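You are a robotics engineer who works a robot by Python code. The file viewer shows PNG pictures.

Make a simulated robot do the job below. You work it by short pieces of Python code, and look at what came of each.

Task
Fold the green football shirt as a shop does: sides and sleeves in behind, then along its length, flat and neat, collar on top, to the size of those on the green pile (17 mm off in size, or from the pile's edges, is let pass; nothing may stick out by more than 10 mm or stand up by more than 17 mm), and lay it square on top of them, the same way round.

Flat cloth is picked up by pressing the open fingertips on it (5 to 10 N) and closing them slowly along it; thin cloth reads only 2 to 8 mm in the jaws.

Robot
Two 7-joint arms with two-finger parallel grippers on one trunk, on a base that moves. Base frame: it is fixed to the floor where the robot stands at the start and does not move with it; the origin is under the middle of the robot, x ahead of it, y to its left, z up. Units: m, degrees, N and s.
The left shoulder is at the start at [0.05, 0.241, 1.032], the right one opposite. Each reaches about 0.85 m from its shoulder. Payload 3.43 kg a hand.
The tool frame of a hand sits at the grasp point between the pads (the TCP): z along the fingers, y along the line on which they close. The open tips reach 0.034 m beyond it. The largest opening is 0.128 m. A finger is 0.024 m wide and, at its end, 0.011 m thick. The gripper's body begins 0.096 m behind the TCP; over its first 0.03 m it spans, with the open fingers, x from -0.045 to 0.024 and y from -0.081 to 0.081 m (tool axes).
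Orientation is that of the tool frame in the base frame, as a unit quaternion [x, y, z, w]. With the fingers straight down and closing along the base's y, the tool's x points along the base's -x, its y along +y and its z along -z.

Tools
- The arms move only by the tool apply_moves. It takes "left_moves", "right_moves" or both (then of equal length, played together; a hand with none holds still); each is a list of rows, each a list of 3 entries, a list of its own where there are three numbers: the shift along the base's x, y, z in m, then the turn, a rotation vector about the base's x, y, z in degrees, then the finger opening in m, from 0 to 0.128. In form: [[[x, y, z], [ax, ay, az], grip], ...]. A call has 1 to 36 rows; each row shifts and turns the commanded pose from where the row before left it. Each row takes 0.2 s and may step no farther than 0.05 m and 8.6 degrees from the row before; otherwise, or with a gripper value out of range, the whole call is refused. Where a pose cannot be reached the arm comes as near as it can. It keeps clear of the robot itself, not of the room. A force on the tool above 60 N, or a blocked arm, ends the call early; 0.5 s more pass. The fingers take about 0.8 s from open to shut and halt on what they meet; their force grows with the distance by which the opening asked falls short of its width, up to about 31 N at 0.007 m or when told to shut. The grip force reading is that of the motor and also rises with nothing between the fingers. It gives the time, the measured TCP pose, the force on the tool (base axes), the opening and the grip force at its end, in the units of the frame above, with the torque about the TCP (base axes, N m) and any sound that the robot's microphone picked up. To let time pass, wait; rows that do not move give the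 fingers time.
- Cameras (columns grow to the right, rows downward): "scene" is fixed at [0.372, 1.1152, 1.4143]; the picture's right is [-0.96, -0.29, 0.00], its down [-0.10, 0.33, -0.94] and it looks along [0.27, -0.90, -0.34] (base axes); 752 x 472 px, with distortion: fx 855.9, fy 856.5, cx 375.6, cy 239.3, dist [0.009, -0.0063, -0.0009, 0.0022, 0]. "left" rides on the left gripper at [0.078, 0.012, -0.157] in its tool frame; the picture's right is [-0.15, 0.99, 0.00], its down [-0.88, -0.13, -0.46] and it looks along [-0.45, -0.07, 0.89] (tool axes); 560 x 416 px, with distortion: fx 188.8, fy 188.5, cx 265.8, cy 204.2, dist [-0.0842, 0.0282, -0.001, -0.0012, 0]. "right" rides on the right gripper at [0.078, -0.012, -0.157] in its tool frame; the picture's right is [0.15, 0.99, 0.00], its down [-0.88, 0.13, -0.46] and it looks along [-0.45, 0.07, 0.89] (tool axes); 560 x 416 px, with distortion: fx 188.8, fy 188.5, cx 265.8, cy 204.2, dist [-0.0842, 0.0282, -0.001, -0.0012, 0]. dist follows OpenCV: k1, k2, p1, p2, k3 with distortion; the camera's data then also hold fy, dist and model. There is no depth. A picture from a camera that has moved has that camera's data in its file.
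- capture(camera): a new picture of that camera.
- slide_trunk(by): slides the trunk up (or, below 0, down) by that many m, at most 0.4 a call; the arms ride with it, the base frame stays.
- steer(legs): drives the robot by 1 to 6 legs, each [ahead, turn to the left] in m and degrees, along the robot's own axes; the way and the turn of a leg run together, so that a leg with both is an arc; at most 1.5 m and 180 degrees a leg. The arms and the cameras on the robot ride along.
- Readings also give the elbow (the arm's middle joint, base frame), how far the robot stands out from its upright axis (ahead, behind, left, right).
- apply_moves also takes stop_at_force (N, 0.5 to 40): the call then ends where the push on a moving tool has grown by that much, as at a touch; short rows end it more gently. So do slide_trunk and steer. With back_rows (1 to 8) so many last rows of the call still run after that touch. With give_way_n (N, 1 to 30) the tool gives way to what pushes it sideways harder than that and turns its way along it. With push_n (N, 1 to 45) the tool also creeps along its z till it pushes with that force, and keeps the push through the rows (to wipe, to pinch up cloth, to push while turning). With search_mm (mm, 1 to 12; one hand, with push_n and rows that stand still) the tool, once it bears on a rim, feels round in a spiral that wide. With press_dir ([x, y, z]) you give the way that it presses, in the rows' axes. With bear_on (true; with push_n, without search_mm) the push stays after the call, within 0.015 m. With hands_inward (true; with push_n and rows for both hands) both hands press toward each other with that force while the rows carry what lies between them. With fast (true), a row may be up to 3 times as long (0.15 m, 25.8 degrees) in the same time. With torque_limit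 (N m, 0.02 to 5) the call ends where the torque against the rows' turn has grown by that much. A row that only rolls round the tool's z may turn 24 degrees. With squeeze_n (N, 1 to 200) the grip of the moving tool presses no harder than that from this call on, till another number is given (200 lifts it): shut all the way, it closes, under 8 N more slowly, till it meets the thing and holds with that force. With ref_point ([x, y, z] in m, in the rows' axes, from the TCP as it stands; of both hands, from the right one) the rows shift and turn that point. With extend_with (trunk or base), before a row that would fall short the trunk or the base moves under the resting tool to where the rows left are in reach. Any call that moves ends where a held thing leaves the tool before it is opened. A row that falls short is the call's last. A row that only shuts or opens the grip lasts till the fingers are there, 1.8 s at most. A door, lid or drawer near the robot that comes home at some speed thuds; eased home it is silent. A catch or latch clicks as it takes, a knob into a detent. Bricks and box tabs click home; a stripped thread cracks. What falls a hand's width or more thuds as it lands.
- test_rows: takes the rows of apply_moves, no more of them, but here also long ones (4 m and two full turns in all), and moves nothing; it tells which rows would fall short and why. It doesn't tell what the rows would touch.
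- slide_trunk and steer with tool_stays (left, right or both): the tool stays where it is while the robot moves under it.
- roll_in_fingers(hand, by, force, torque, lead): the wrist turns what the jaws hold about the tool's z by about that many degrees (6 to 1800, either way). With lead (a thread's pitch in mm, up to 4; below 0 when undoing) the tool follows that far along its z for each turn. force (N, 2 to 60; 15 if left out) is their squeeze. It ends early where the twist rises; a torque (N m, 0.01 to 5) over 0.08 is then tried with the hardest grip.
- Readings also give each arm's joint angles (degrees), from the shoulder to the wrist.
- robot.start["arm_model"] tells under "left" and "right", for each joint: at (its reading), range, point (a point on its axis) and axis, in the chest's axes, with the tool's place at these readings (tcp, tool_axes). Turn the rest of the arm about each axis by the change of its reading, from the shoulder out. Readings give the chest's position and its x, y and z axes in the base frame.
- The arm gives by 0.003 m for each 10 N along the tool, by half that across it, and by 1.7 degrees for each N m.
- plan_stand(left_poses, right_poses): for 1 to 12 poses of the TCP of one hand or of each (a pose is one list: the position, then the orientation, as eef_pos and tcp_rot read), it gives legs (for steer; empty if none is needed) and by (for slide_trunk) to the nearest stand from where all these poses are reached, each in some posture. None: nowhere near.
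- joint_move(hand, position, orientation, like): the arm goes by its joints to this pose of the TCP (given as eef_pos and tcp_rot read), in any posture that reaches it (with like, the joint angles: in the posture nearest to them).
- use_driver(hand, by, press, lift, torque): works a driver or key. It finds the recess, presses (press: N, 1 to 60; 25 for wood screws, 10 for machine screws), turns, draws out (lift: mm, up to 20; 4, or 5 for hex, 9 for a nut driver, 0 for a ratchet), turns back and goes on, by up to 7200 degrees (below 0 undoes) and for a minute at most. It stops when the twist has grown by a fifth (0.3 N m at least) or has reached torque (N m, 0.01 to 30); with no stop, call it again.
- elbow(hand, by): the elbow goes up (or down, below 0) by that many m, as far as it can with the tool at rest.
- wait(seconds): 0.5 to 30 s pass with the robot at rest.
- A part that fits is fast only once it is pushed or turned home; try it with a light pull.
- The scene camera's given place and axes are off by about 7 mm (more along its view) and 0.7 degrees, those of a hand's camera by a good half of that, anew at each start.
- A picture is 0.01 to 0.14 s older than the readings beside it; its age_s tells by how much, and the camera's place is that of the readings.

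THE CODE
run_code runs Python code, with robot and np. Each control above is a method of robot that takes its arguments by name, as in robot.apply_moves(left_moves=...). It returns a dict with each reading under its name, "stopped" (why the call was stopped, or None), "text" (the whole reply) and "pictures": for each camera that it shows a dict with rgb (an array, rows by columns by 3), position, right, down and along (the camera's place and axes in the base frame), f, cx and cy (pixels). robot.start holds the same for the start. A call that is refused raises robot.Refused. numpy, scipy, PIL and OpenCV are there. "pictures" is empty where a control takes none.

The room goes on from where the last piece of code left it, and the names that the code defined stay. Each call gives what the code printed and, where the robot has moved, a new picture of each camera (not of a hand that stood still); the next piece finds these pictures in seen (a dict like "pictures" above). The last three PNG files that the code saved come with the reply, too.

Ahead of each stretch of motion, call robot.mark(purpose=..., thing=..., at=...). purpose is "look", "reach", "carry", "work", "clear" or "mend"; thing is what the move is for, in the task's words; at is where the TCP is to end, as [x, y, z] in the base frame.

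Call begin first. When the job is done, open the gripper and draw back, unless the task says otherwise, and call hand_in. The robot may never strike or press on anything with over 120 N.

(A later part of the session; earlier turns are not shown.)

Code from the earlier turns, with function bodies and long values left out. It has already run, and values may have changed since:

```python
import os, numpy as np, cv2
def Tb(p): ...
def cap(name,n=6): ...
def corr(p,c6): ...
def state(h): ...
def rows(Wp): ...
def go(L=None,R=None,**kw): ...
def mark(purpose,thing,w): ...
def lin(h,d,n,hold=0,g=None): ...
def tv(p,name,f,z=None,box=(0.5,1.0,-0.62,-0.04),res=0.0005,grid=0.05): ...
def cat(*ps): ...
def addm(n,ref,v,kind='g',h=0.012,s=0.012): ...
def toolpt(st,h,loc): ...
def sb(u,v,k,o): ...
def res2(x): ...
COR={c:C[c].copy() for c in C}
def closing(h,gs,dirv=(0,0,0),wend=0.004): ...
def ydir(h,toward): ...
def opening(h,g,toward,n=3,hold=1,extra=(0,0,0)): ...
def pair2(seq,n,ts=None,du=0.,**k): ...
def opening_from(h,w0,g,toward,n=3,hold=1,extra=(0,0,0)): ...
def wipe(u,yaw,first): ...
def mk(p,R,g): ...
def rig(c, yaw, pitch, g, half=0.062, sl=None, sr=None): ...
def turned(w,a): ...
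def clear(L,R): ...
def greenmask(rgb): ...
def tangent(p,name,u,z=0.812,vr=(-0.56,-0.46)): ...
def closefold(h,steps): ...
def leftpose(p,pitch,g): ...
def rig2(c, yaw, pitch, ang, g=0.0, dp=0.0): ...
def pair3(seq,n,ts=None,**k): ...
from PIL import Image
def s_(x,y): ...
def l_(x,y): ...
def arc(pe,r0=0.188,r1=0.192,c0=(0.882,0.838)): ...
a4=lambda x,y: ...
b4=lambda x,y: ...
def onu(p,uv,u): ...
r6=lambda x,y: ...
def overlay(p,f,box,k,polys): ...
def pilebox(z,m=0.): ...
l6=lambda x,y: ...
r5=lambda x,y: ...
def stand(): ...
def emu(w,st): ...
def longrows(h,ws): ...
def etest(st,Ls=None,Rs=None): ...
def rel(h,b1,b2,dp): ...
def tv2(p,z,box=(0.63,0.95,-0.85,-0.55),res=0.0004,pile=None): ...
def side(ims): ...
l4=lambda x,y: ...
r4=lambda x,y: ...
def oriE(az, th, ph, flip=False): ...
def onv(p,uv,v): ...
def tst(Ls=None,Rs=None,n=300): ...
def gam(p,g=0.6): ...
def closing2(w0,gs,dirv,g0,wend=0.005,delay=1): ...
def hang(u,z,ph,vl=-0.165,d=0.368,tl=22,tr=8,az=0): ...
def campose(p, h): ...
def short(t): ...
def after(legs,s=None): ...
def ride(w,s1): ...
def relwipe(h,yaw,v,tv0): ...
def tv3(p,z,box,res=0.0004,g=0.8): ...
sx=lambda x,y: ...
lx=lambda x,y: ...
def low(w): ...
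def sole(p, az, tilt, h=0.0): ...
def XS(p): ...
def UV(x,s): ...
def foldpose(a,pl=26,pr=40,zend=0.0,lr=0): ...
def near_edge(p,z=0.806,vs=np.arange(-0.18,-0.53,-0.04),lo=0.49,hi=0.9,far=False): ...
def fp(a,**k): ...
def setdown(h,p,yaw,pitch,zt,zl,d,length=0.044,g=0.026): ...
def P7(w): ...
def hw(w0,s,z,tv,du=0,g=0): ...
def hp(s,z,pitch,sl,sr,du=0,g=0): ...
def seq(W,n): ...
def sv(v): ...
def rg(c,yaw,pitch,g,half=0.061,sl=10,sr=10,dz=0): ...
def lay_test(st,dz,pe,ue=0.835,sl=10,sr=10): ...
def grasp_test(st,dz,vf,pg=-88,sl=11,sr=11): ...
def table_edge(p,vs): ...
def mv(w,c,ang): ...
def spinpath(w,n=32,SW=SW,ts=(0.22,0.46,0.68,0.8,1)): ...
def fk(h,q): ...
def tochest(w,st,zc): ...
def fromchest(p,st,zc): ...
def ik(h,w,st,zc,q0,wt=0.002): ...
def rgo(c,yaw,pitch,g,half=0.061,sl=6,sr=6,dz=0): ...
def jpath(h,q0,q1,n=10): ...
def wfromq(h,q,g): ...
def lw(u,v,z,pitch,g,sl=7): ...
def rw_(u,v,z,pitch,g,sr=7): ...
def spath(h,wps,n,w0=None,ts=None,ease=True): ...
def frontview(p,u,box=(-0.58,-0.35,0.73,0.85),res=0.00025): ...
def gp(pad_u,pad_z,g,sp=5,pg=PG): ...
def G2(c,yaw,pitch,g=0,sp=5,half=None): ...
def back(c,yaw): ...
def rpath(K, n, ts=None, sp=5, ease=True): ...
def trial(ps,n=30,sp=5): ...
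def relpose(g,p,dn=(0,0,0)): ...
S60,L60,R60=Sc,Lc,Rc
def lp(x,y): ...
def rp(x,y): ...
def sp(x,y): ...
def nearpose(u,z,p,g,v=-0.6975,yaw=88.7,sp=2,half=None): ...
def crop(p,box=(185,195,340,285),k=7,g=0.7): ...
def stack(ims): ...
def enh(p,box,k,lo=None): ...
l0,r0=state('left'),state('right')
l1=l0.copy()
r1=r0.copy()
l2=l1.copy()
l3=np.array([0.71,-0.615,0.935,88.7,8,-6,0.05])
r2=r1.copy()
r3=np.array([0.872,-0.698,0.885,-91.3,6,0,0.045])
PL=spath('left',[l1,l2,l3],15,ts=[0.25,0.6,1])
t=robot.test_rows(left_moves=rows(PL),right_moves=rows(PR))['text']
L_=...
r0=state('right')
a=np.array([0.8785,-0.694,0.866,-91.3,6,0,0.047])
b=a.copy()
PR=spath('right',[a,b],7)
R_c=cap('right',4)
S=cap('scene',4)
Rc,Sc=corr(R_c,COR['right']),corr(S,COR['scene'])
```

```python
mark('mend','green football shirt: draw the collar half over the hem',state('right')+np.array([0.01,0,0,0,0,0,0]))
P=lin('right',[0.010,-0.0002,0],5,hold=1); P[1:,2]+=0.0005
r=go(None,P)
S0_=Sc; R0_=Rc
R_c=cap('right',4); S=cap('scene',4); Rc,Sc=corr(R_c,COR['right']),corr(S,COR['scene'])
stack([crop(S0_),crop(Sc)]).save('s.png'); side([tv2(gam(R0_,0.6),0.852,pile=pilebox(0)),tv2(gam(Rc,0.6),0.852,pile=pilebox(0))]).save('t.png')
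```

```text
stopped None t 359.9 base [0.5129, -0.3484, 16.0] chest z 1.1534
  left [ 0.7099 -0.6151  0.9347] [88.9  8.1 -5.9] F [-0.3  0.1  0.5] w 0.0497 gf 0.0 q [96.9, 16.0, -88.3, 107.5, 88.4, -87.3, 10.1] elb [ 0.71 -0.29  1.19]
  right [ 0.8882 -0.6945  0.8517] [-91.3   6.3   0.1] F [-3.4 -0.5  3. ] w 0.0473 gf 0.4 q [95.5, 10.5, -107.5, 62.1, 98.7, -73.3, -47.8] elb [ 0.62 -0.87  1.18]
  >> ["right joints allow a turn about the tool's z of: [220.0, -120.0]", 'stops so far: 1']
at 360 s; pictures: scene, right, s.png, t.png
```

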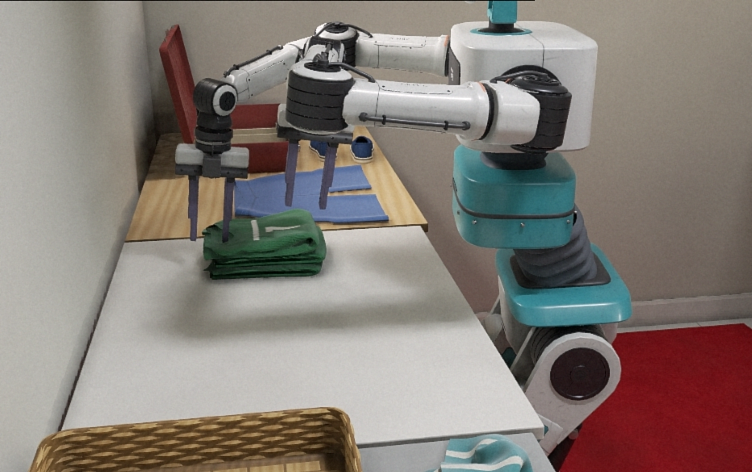

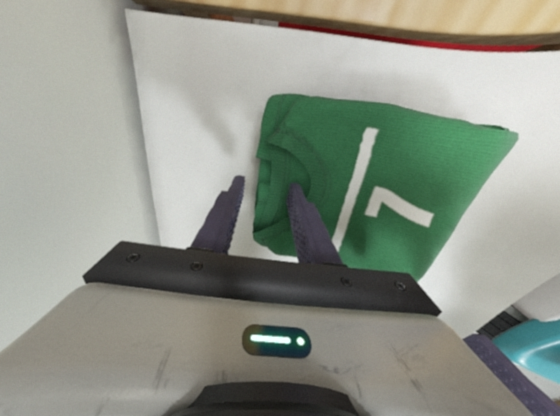

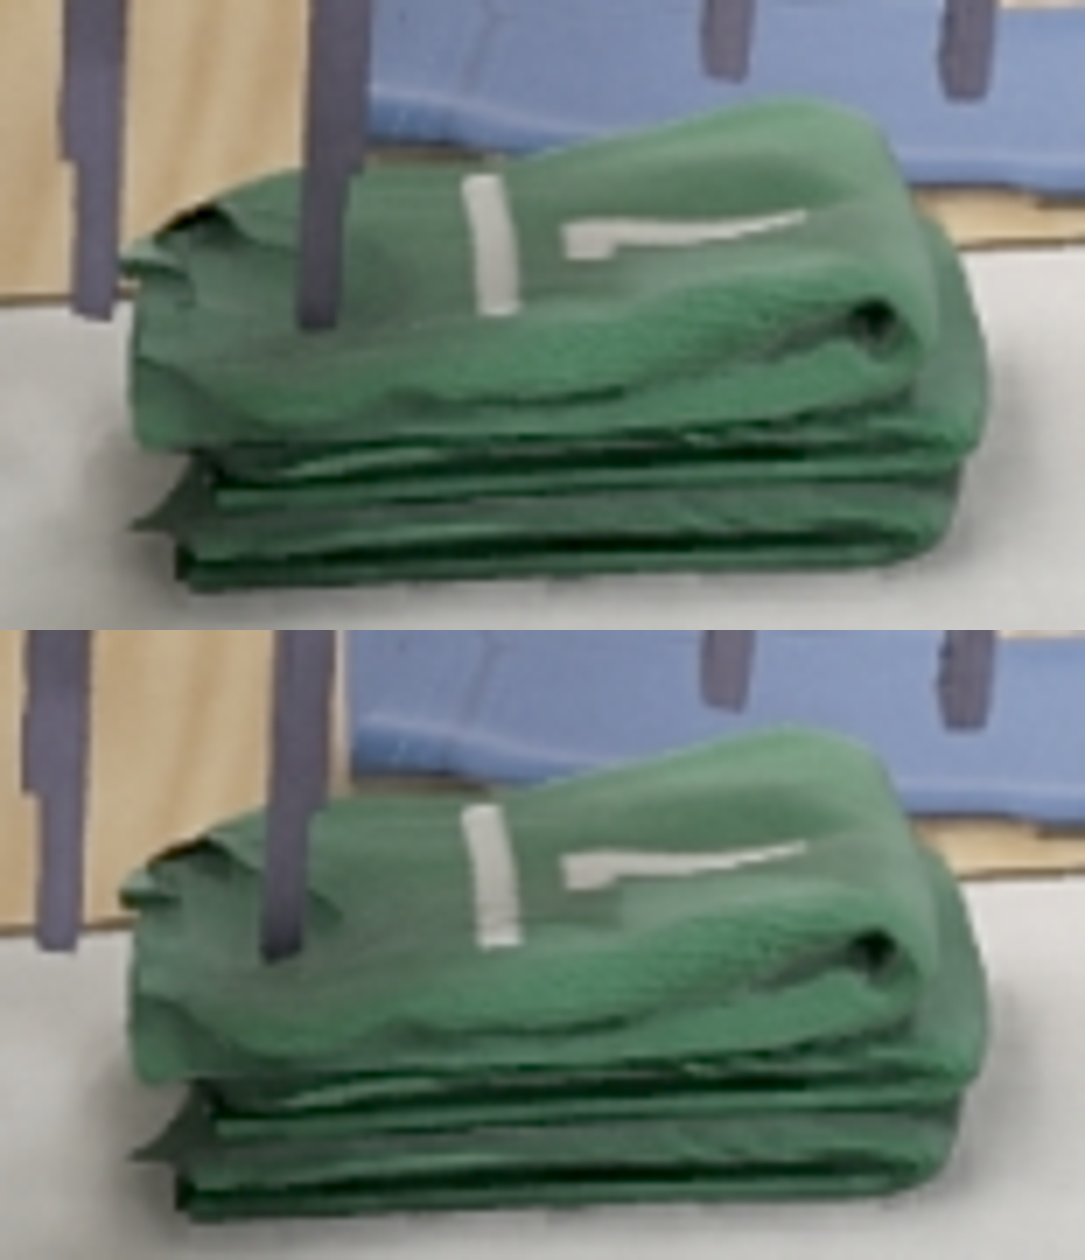

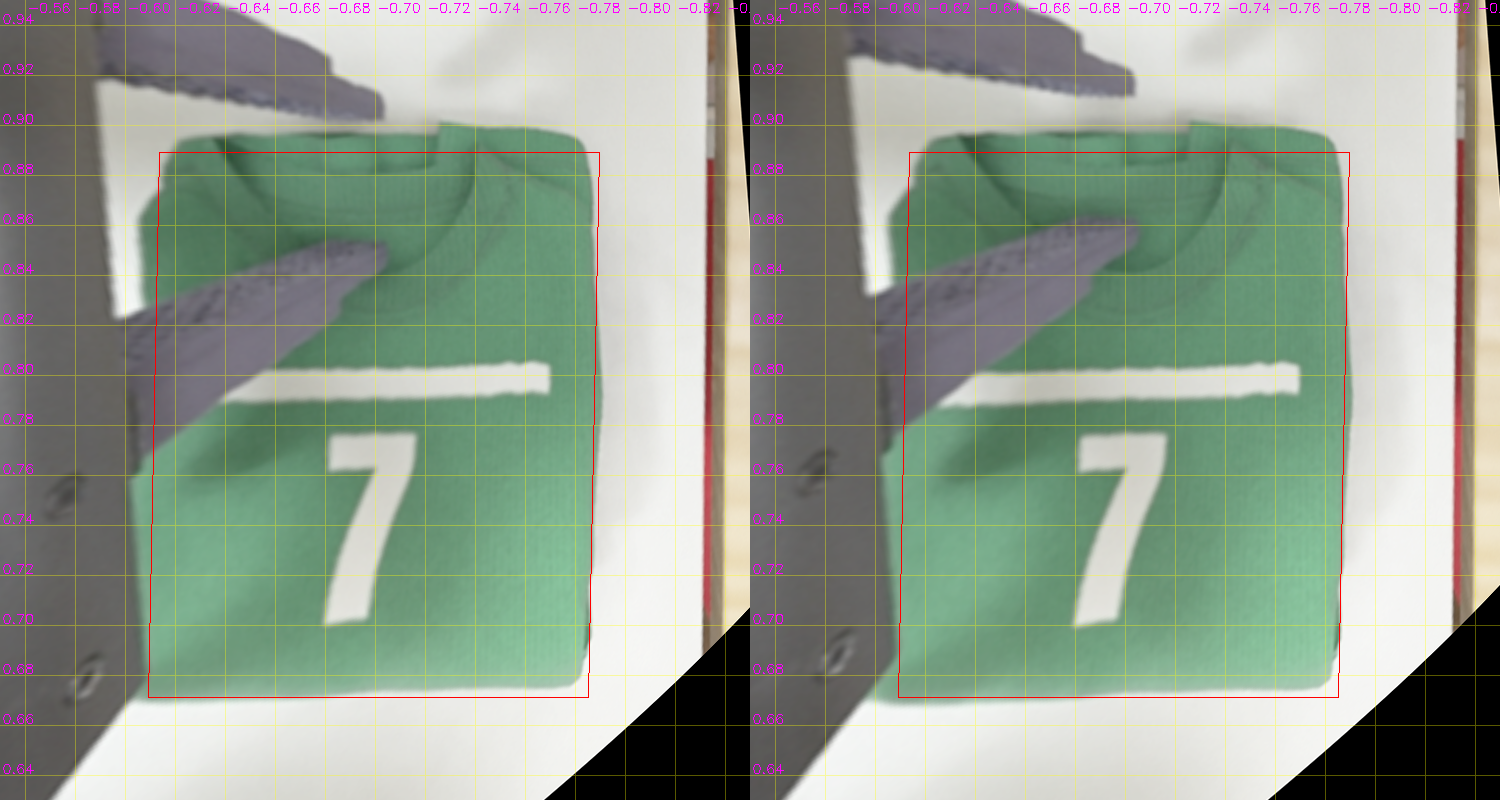

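```python
r0=state('right'); r1=r0.copy(); r1[2]+=0.018
r2=np.array([0.876,-0.74,0.884,-91.3,0,0,0.042]); r3=np.array([0.866,-0.774,0.876,-91.3,-5,0,0.040])
l1=np.array([0.80,-0.612,0.915,88.7,0,-2,0.045]); l2=np.array([0.855,-0.616,0.892,88.7,-4,0,0.042]); l3=np.array([0.867,-0.619,0.876,88.7,-5,0,0.042])
PL=spath('left',[l1,l2,l3],13,ts=[0.45,0.8,1]); PR=spath('right',[r1,r2,r3],13,ts=[0.28,0.62,1])
t=robot.test_rows(left_moves=rows(PL),right_moves=rows(PR))['text']; print(t[:300],clear(PL,PR))
if t.startswith('every') and clear(PL,PR)>0.015:
    mark('mend','green football shirt: draw the collar half over the hem',PR[-1])
    r=go(PL,PR)
    L_=cap('left',6); R_c=cap('right',6); S=cap('scene',6)
    Lc,Rc,Sc=corr(L_,COR['left']),corr(R_c,COR['right']),corr(S,COR['scene'])
    crop(Sc).save('s.png')
    side([enh(L_,(215,140,315,240),9),enh(R_c,(215,140,315,240),9)]).save('h.png')
    side([tv2(gam(Lc,0.6),0.85,box=(0.8,0.92,-0.70,-0.58),res=0.0002),tv2(gam(Rc,0.6),0.85,box=(0.8,0.92,-0.82,-0.70),res=0.0002)]).save('t.png')
```

```text
every row is in reach 0.011812133480089861
at 360 s; pictures: scene
```

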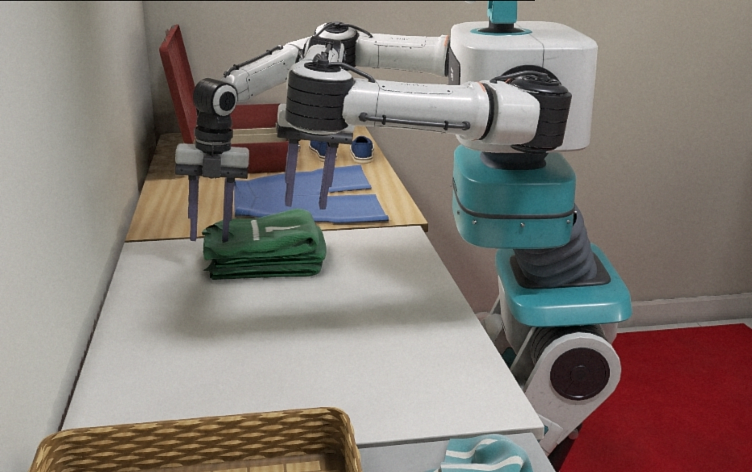

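```python
l1=np.array([0.775,-0.606,0.922,88.7,2,-4,0.045])
PL=spath('left',[l1,l2,l3],14,ts=[0.48,0.82,1]); PR=spath('right',[r1,r2,r3],14,ts=[0.24,0.52,1])
t=robot.test_rows(left_moves=rows(PL),right_moves=rows(PR))['text']; print(t[:300],clear(PL,PR))
if t.startswith('every') and clear(PL,PR)>0.015:
    mark('mend','green football shirt: draw the collar half over the hem',PR[-1])
    r=go(PL,PR)
    L_=cap('left',6); R_c=cap('right',6); S=cap('scene',6)
    Lc,Rc,Sc=corr(L_,COR['left']),corr(R_c,COR['right']),corr(S,COR['scene'])
    crop(Sc).save('s.png')
    side([enh(L_,(215,140,315,240),9),enh(R_c,(215,140,315,240),9)]).save('h.png')
    side([tv2(gam(Lc,0.6),0.85,box=(0.8,0.92,-0.70,-0.58),res=0.0002),tv2(gam(Rc,0.6),0.85,box=(0.8,0.92,-0.82,-0.70),res=0.0002)]).save('t.png')
```

```text
every row is in reach 0.03219053010399842
stopped None t 363.1 base [0.5129, -0.3484, 16.0] chest z 1.1522
  left [ 0.8668 -0.6187  0.8758] [88.4 -5.1  0.1] F [-1.   0.5  0.5] w 0.0426 gf 0.1 q [88.9, -1.4, -89.3, 44.4, 92.8, -92.7, -36.2] elb [ 0.7  -0.38  1.15]
  right [ 0.8665 -0.7742  0.8749] [-91.2  -5.   -0.1] F [-1.2  0.2  0.6] w 0.0419 gf 0.2 q [96.0, 14.2, -105.9, 51.5, 105.8, -87.0, -62.8] elb [ 0.61 -0.89  1.18]
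  >> ["left joints allow a turn about the tool's z of: [130.0, -210.0]", "right joints allow a turn about the tool's z of: [240.0, -110.0]", 'stops so far: 1']
at 363 s; pictures: scene, right, left, s.png, h.png, t.png
```

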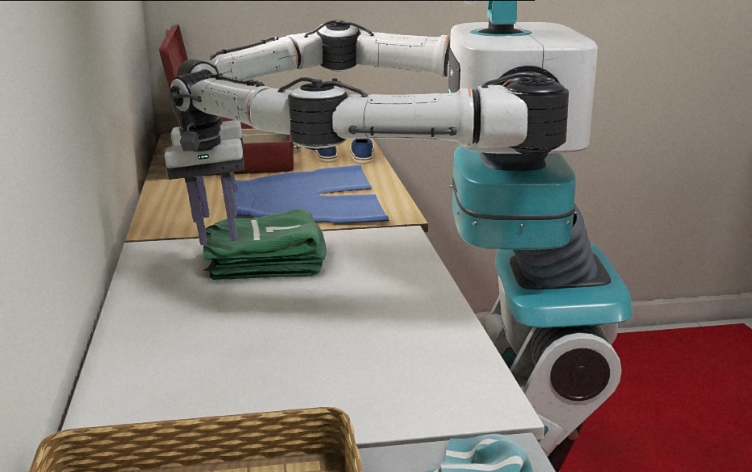

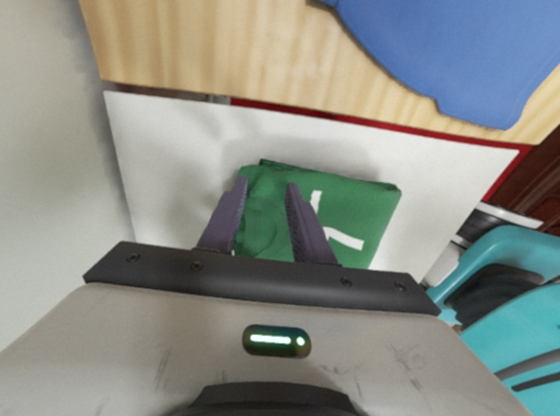

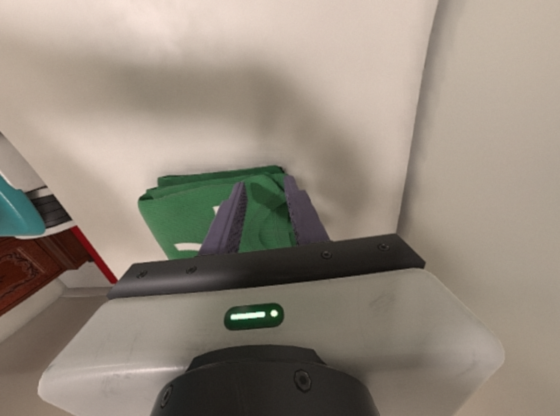

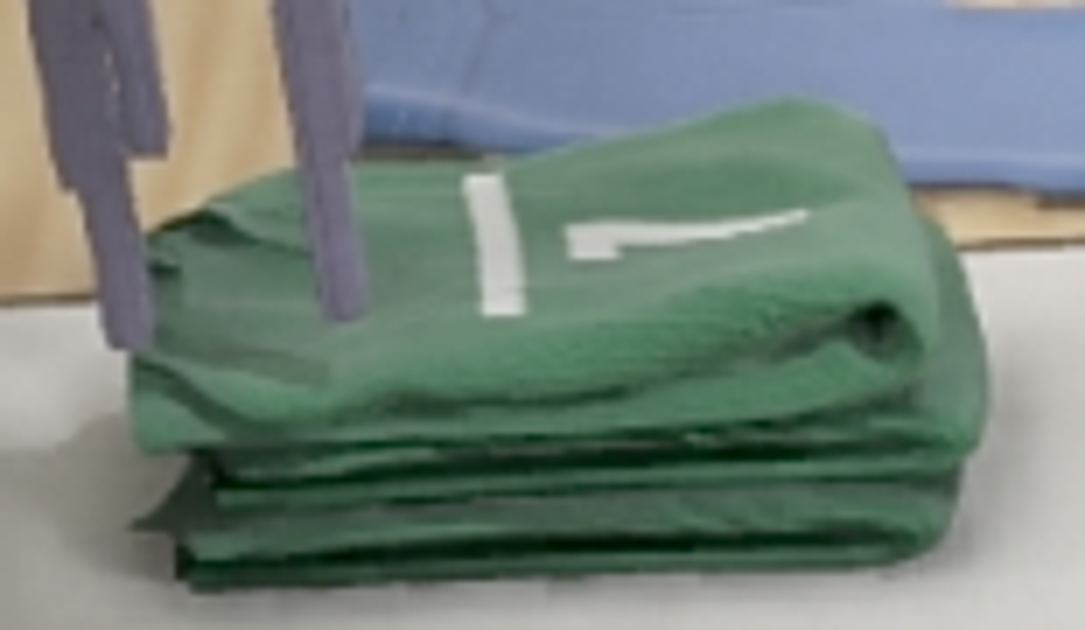

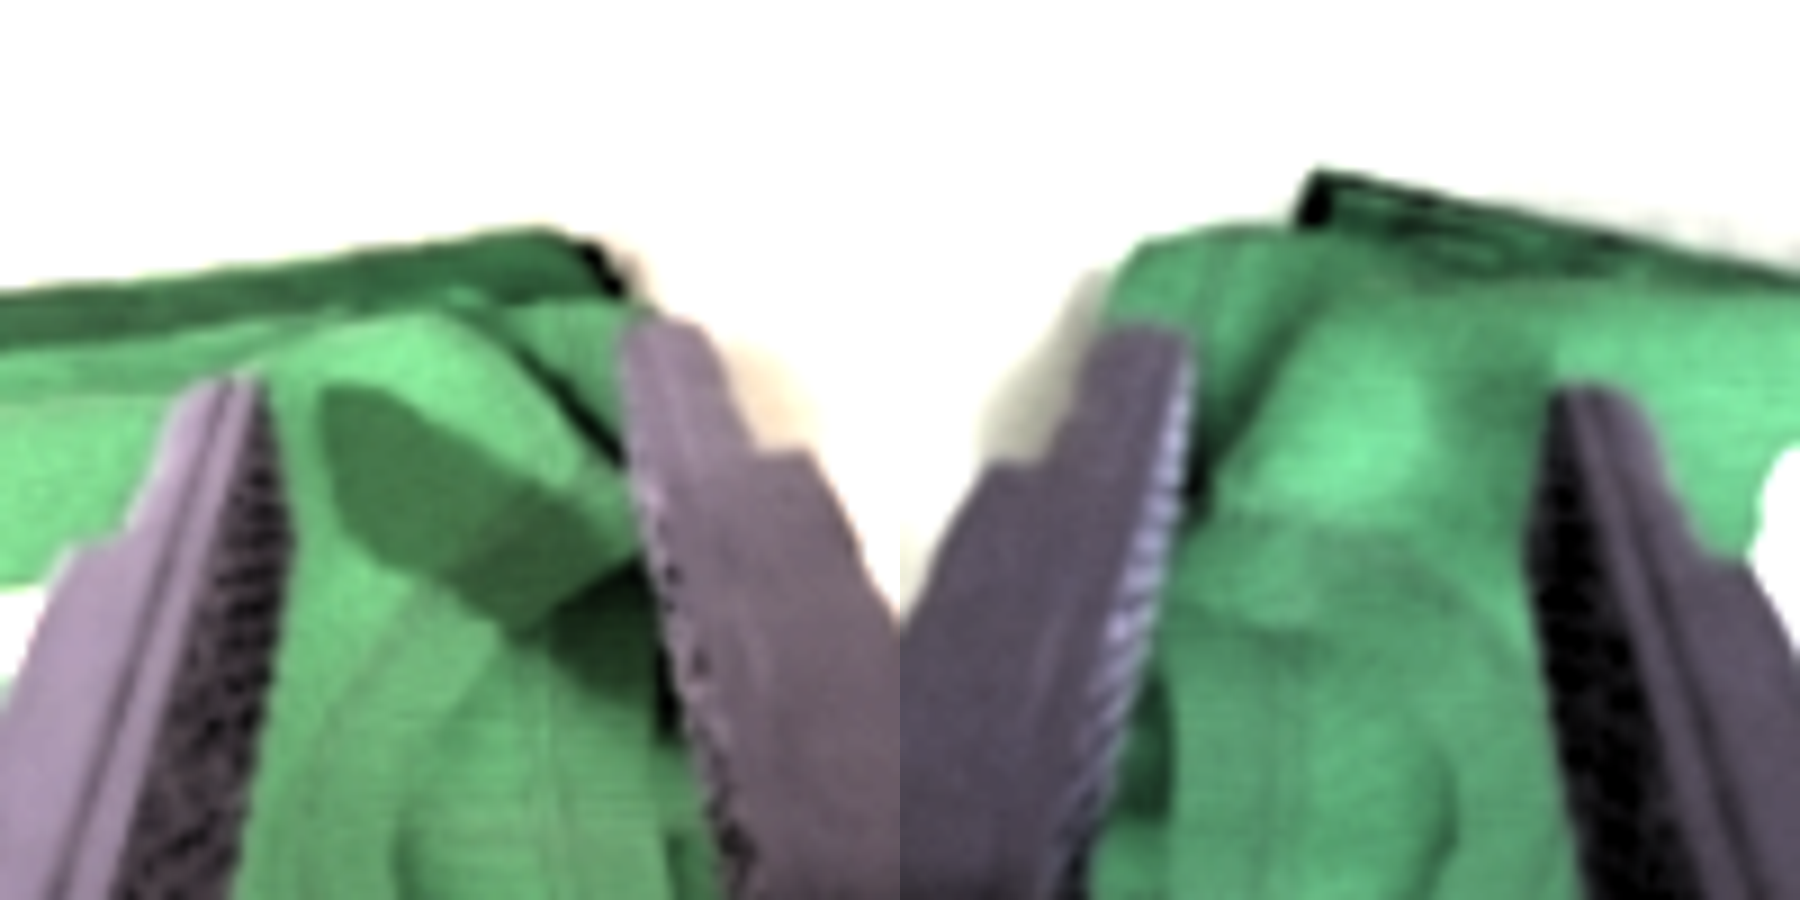

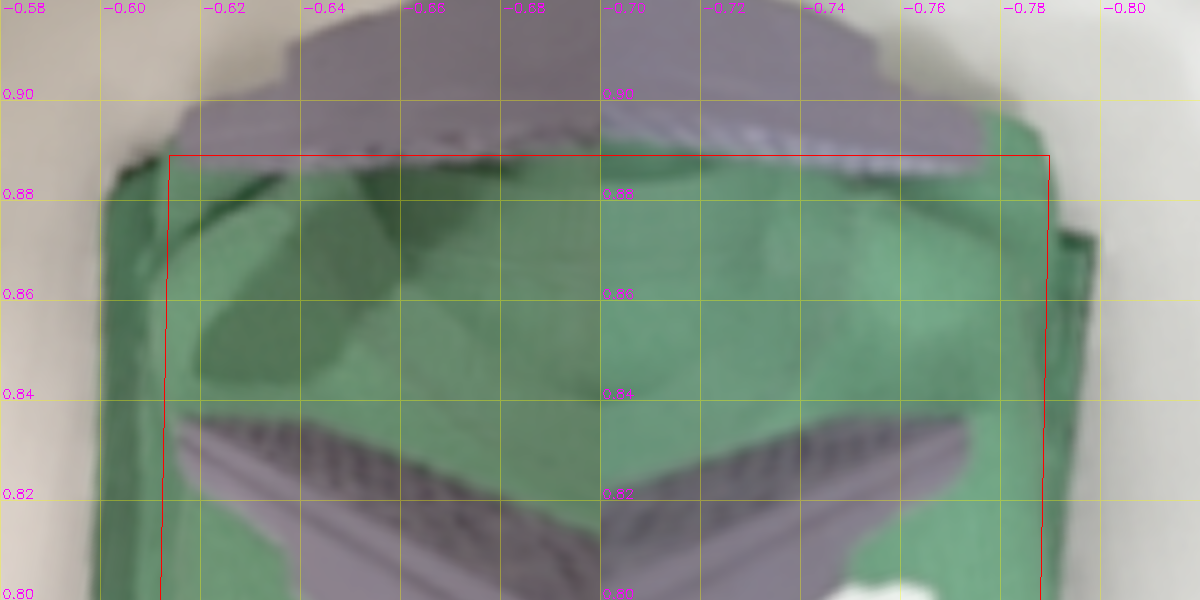

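```python
a=np.array([0.867,-0.6225,0.862,88.7,-5,0,0.042]); b=a.copy(); b[2]=0.8473
c=np.array([0.8665,-0.772,0.862,-91.3,-5,0,0.042]); d=c.copy(); d[2]=0.8478
PL=spath('left',[a,b],6); PR=spath('right',[c,d],6)
PL=np.vstack([PL,PL[-1:],PL[-1:]]); PR=np.vstack([PR,PR[-1:],PR[-1:]])
mark('mend','green football shirt: draw the collar half over the hem',PL[-1])
r=go(PL,PR)
L_=cap('left',6); R_c=cap('right',6); S=cap('scene',6)
Lc,Rc,Sc=corr(L_,COR['left']),corr(R_c,COR['right']),corr(S,COR['scene'])
crop(Sc).save('s.png')
side([enh(L_,(215,140,315,240),9),enh(R_c,(215,140,315,240),9)]).save('h.png')
```

```text
stopped None t 365.0 base [0.513, -0.3484, 16.0] chest z 1.1509
  left [ 0.8669 -0.6227  0.8483] [88.9 -5.  -0.2] F [-0.8 -0.7  3. ] w 0.0416 gf 0.1 q [87.4, -2.6, -92.6, 42.6, 94.2, -89.3, -36.5] elb [ 0.7  -0.39  1.14]
  right [ 0.8667 -0.7713  0.8489] [-91.2  -5.   -0.1] F [-0.3  0.4  2.4] w 0.0419 gf 0.0 q [93.4, 13.6, -105.9, 50.8, 104.4, -85.0, -62.8] elb [ 0.62 -0.88  1.16]
  >> ["left joints allow a turn about the tool's z of: [130.0, -210.0]", "right joints allow a turn about the tool's z of: [240.0, -110.0]", 'stops so far: 1']
at 366 s; pictures: scene, right, left, s.png, h.png
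```

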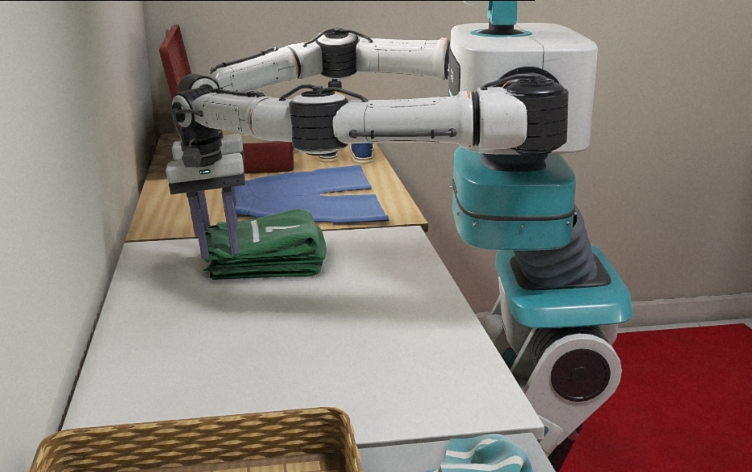

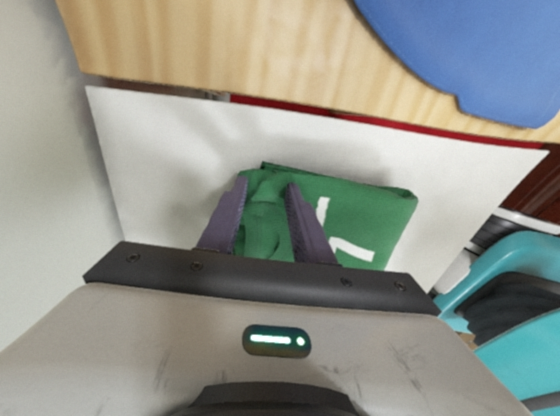

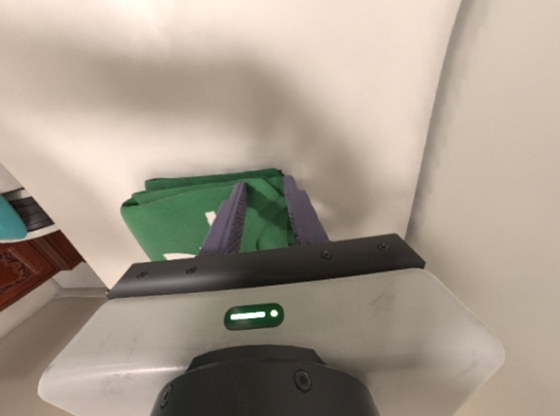

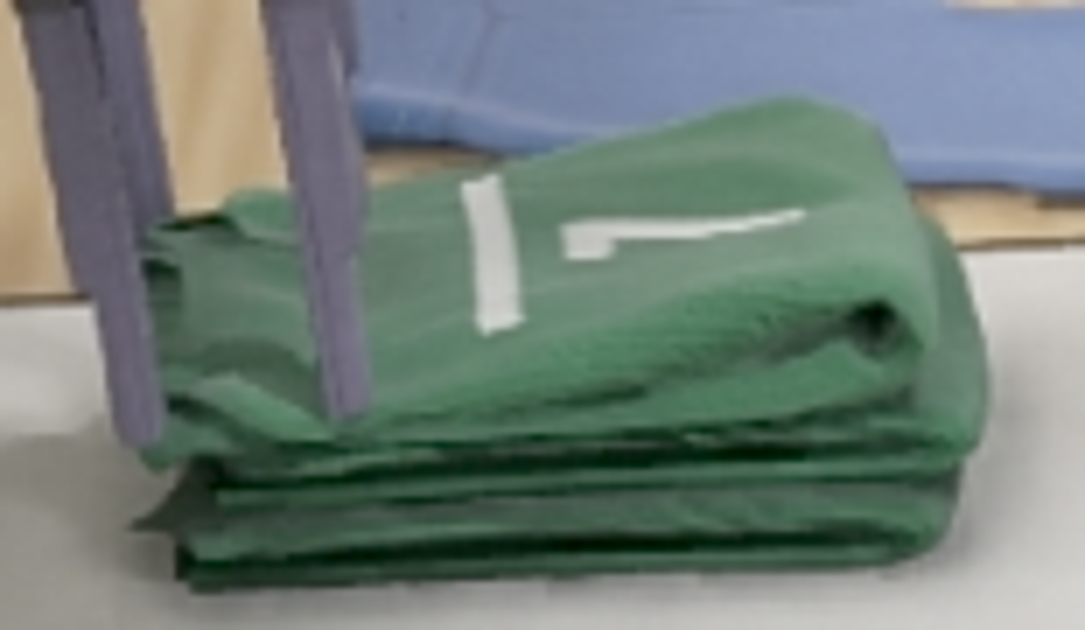

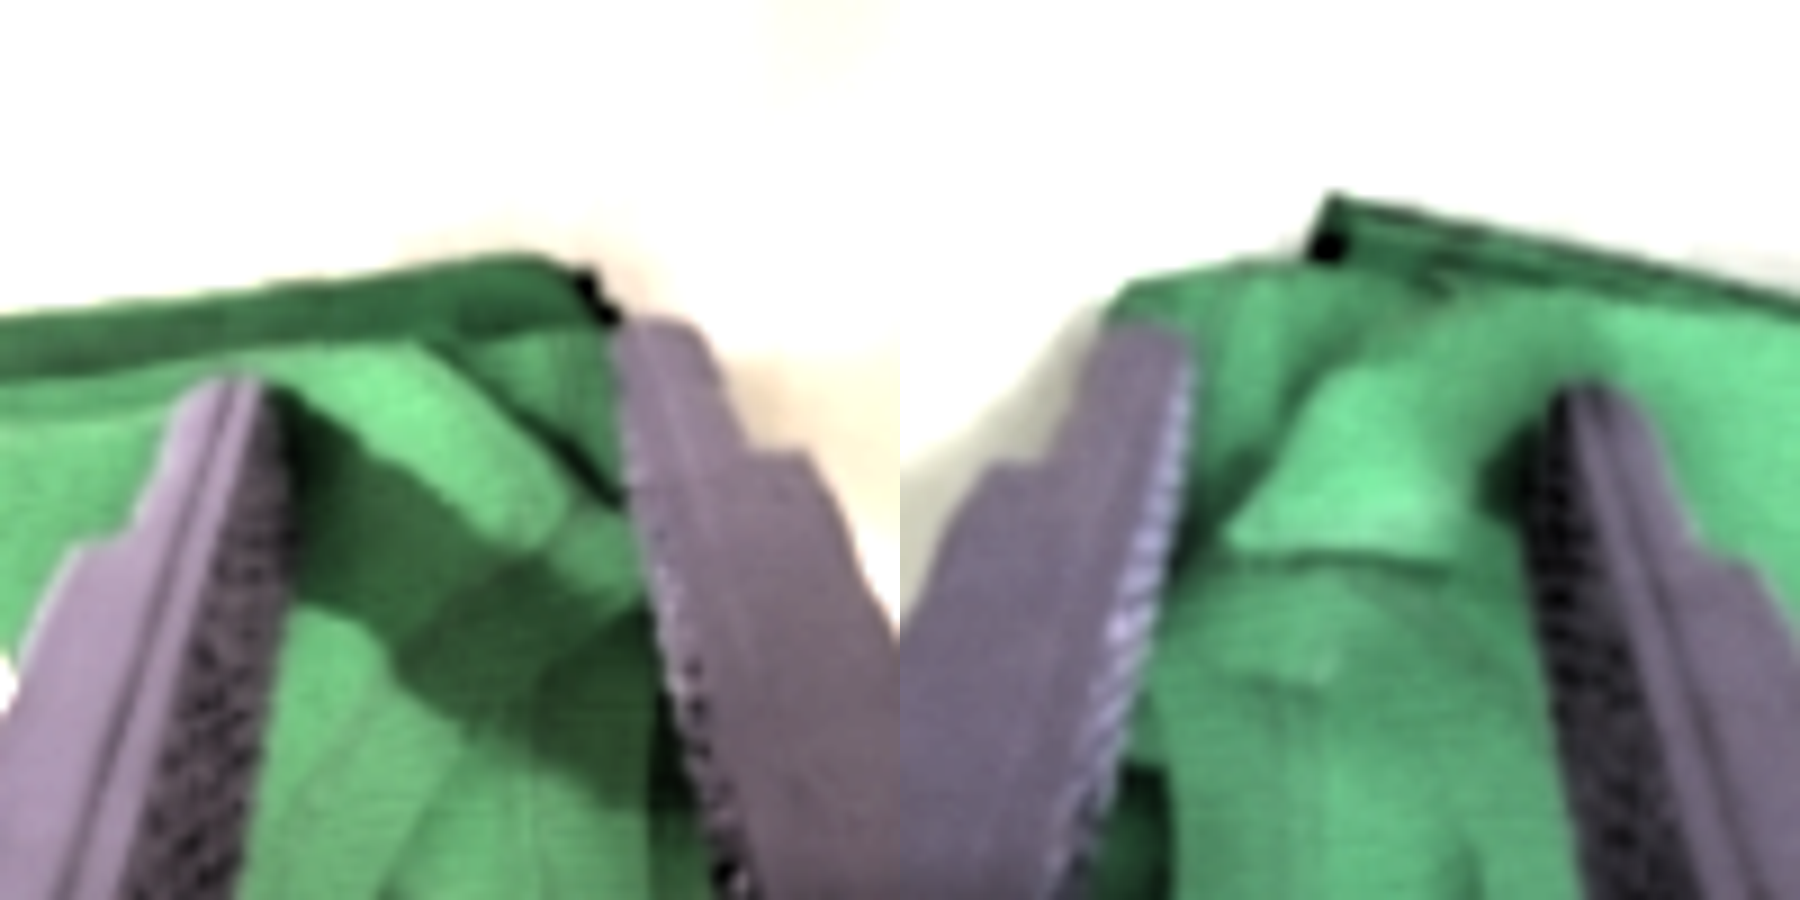

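```python
dvn=np.array([-1.0,0.023,0.05])
gs=[0.037,0.032,0.027,0.022,0.022]
PL=closing2(state('left'),gs,dvn,0.042); PR=closing2(state('right'),gs,dvn,0.042)
mark('mend','green football shirt: draw the collar half over the hem',PL[-1])
r=go(PL,PR)
L_=cap('left',4); R_c=cap('right',4); S=cap('scene',4)
Lc,Rc,Sc=corr(L_,COR['left']),corr(R_c,COR['right']),corr(S,COR['scene'])
crop(Sc).save('s.png')
side([enh(L_,(215,140,315,240),9),enh(R_c,(215,140,315,240),9)]).save('h.png')
```

```text
stopped None t 368.0 base [0.513, -0.3484, 16.0] chest z 1.154
  left [ 0.8585 -0.6223  0.8486] [89.  -4.8 -0.3] F [2.8 0.2 3.7] w 0.0203 gf 0.0 q [87.1, -0.6, -92.5, 47.5, 93.7, -88.7, -33.6] elb [ 0.7  -0.38  1.14]
  right [ 0.857  -0.7711  0.8491] [-91.7  -5.1   0.1] F [1.7 0.6 0.9] w 0.0213 gf 0.1 q [94.2, 15.7, -107.4, 55.5, 105.3, -83.4, -60.2] elb [ 0.61 -0.9   1.17]
  >> ["left joints allow a turn about the tool's z of: [130.0, -200.0]", "right joints allow a turn about the tool's z of: [240.0, -110.0]", 'stops so far: 1']
at 368 s; pictures: scene, right, left, s.png, h.png
```

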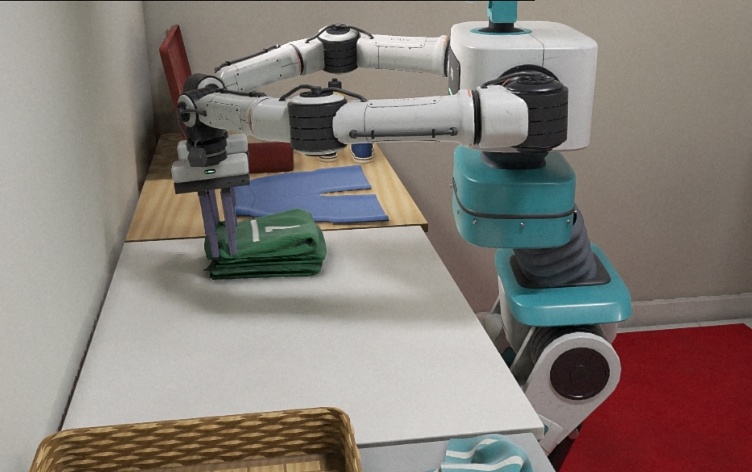

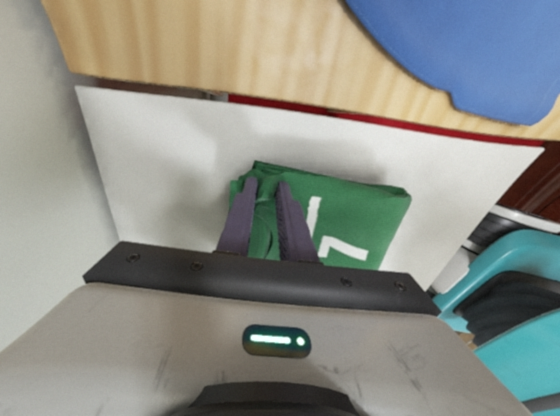

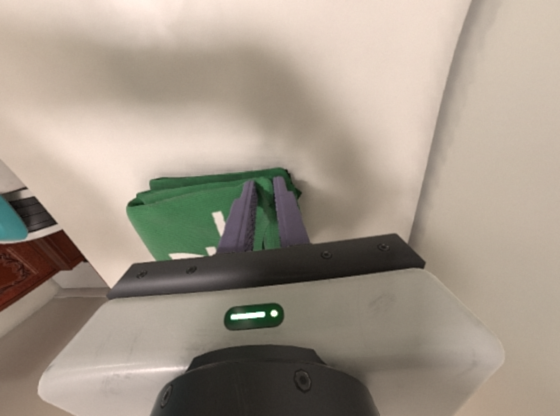

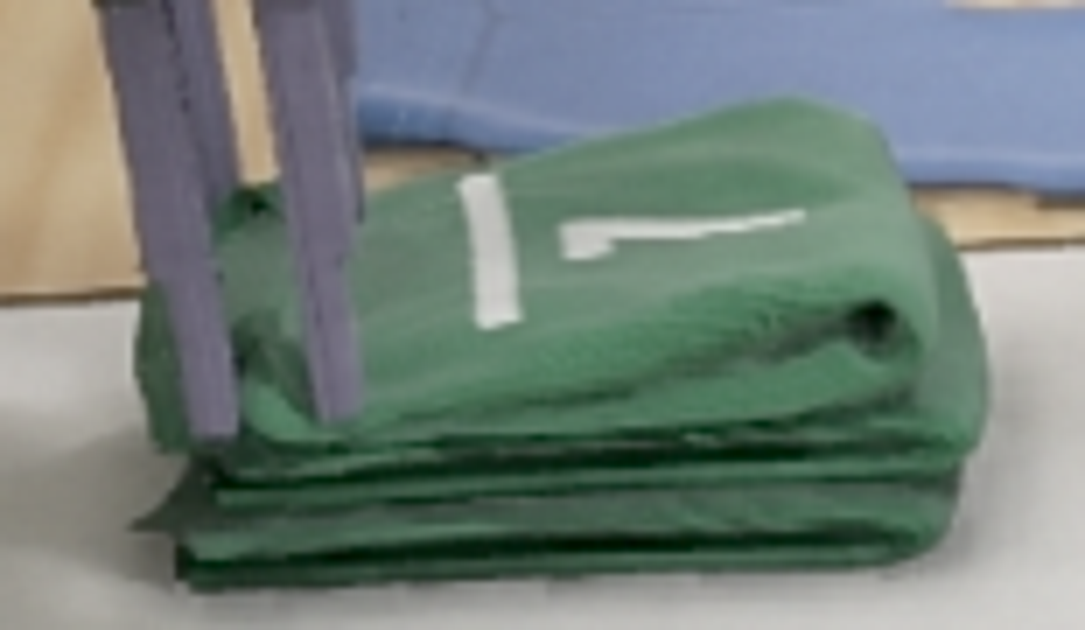

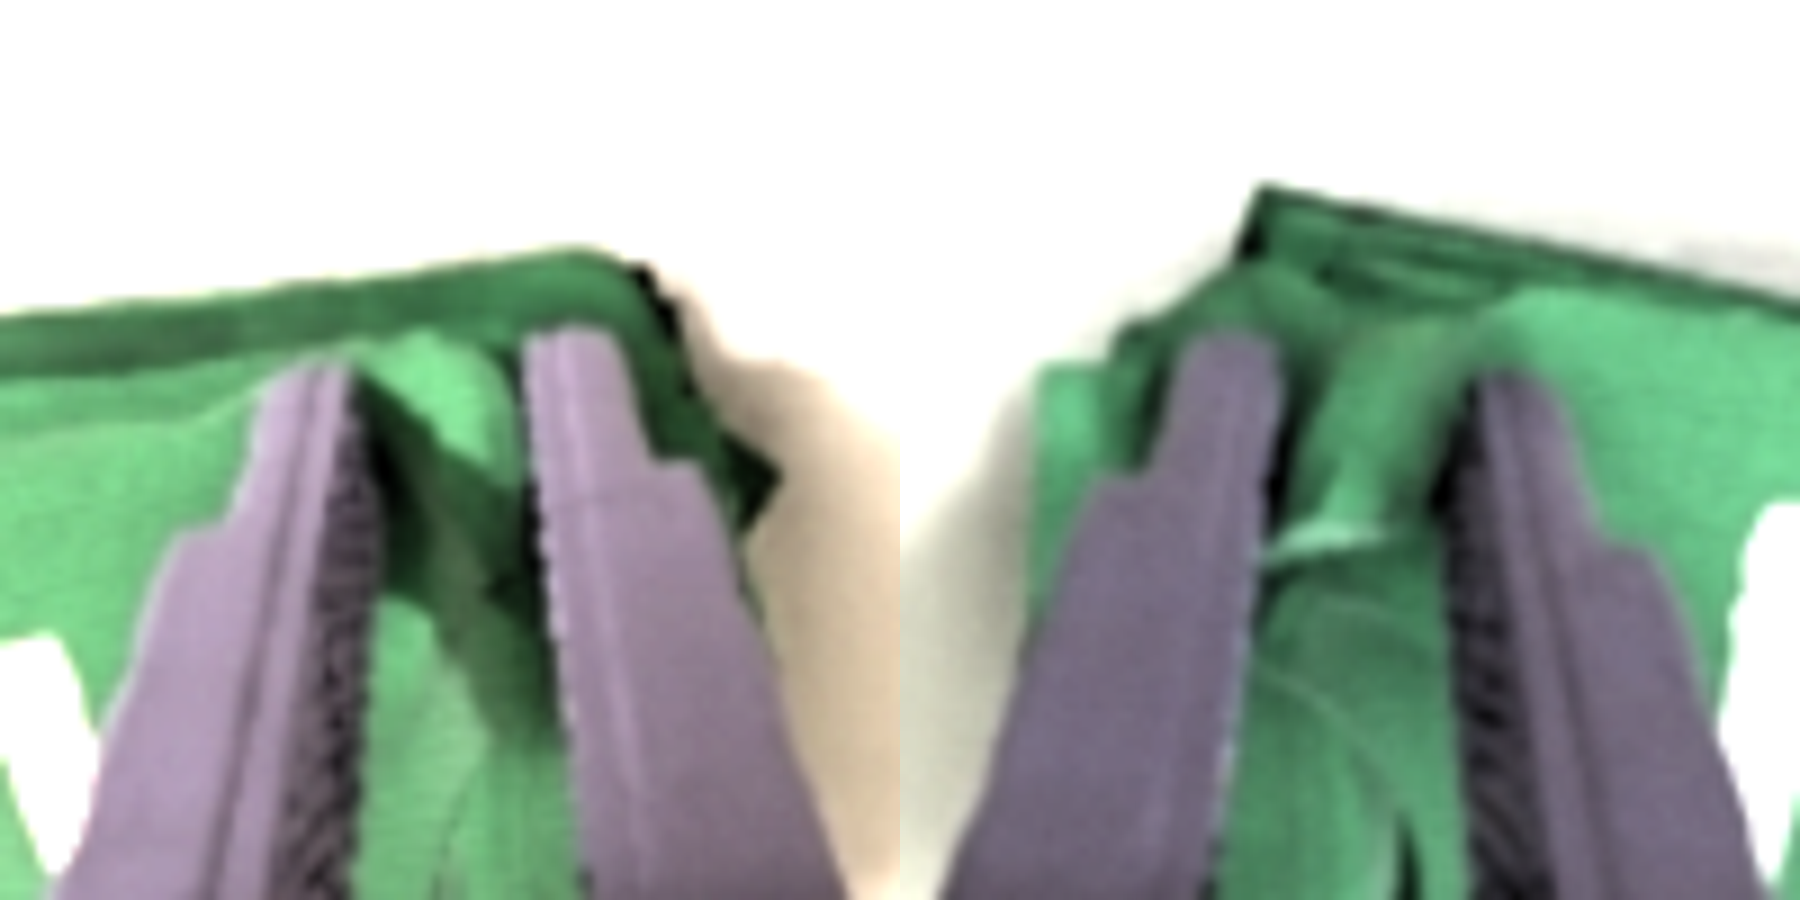

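```python
def tiltabout(h,dtu,n,off,dz=0,hold=1):
    # turn about the near fingertip (off behind the middle, along -u)
    w0=state(h); out=[w0]
    y0=np.array([np.cos(np.radians(w0[4])),0,np.sin(np.radians(w0[4]))]); piv=w0[:3]-y0*off
    for i in range(1,n+1):
        w=w0.copy(); w[4]+=dtu*i/n; w[:3]=piv+np.array([np.cos(np.radians(w[4])),0,np.sin(np.radians(w[4]))])*off; w[2]+=dz*i/n; out.append(w)
    return np.array(out+[out[-1]]*hold)
PL=tiltabout('left',12,4,0.018,0.001); PR=tiltabout('right',12,4,0.018,0.001)
mark('mend','green football shirt: draw the collar half over the hem',PL[-1])
r=go(PL,PR)
L_=cap('left',4); R_c=cap('right',4); S=cap('scene',4)
Lc,Rc,Sc=corr(L_,COR['left']),corr(R_c,COR['right']),corr(S,COR['scene'])
enh(S,(195,200,335,285),10).save('s.png')
side([enh(L_,(215,140,315,240),9),enh(R_c,(215,140,315,240),9)]).save('h.png')
```

```text
stopped None t 369.8 base [0.5129, -0.3484, 16.0] chest z 1.154
  left [ 0.8569 -0.6223  0.8531] [89.1  7.1 -0.2] F [-0.6  1.3  2. ] w 0.02 gf 0.0 q [89.3, 6.0, -95.4, 68.2, 84.7, -82.3, -18.5] elb [ 0.71 -0.34  1.15]
  right [ 0.8559 -0.7712  0.8538] [-91.8   7.2   0.1] F [0.7 0.9 2.2] w 0.0213 gf 0.1 q [97.8, 25.9, -108.6, 77.8, 95.5, -71.3, -46.9] elb [ 0.59 -0.94  1.19]
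  >> ["left joints allow a turn about the tool's z of: [150.0, -190.0]", "right joints allow a turn about the tool's z of: [220.0, -120.0]", 'stops so far: 1']
at 370 s; pictures: scene, right, left, s.png, h.png
```

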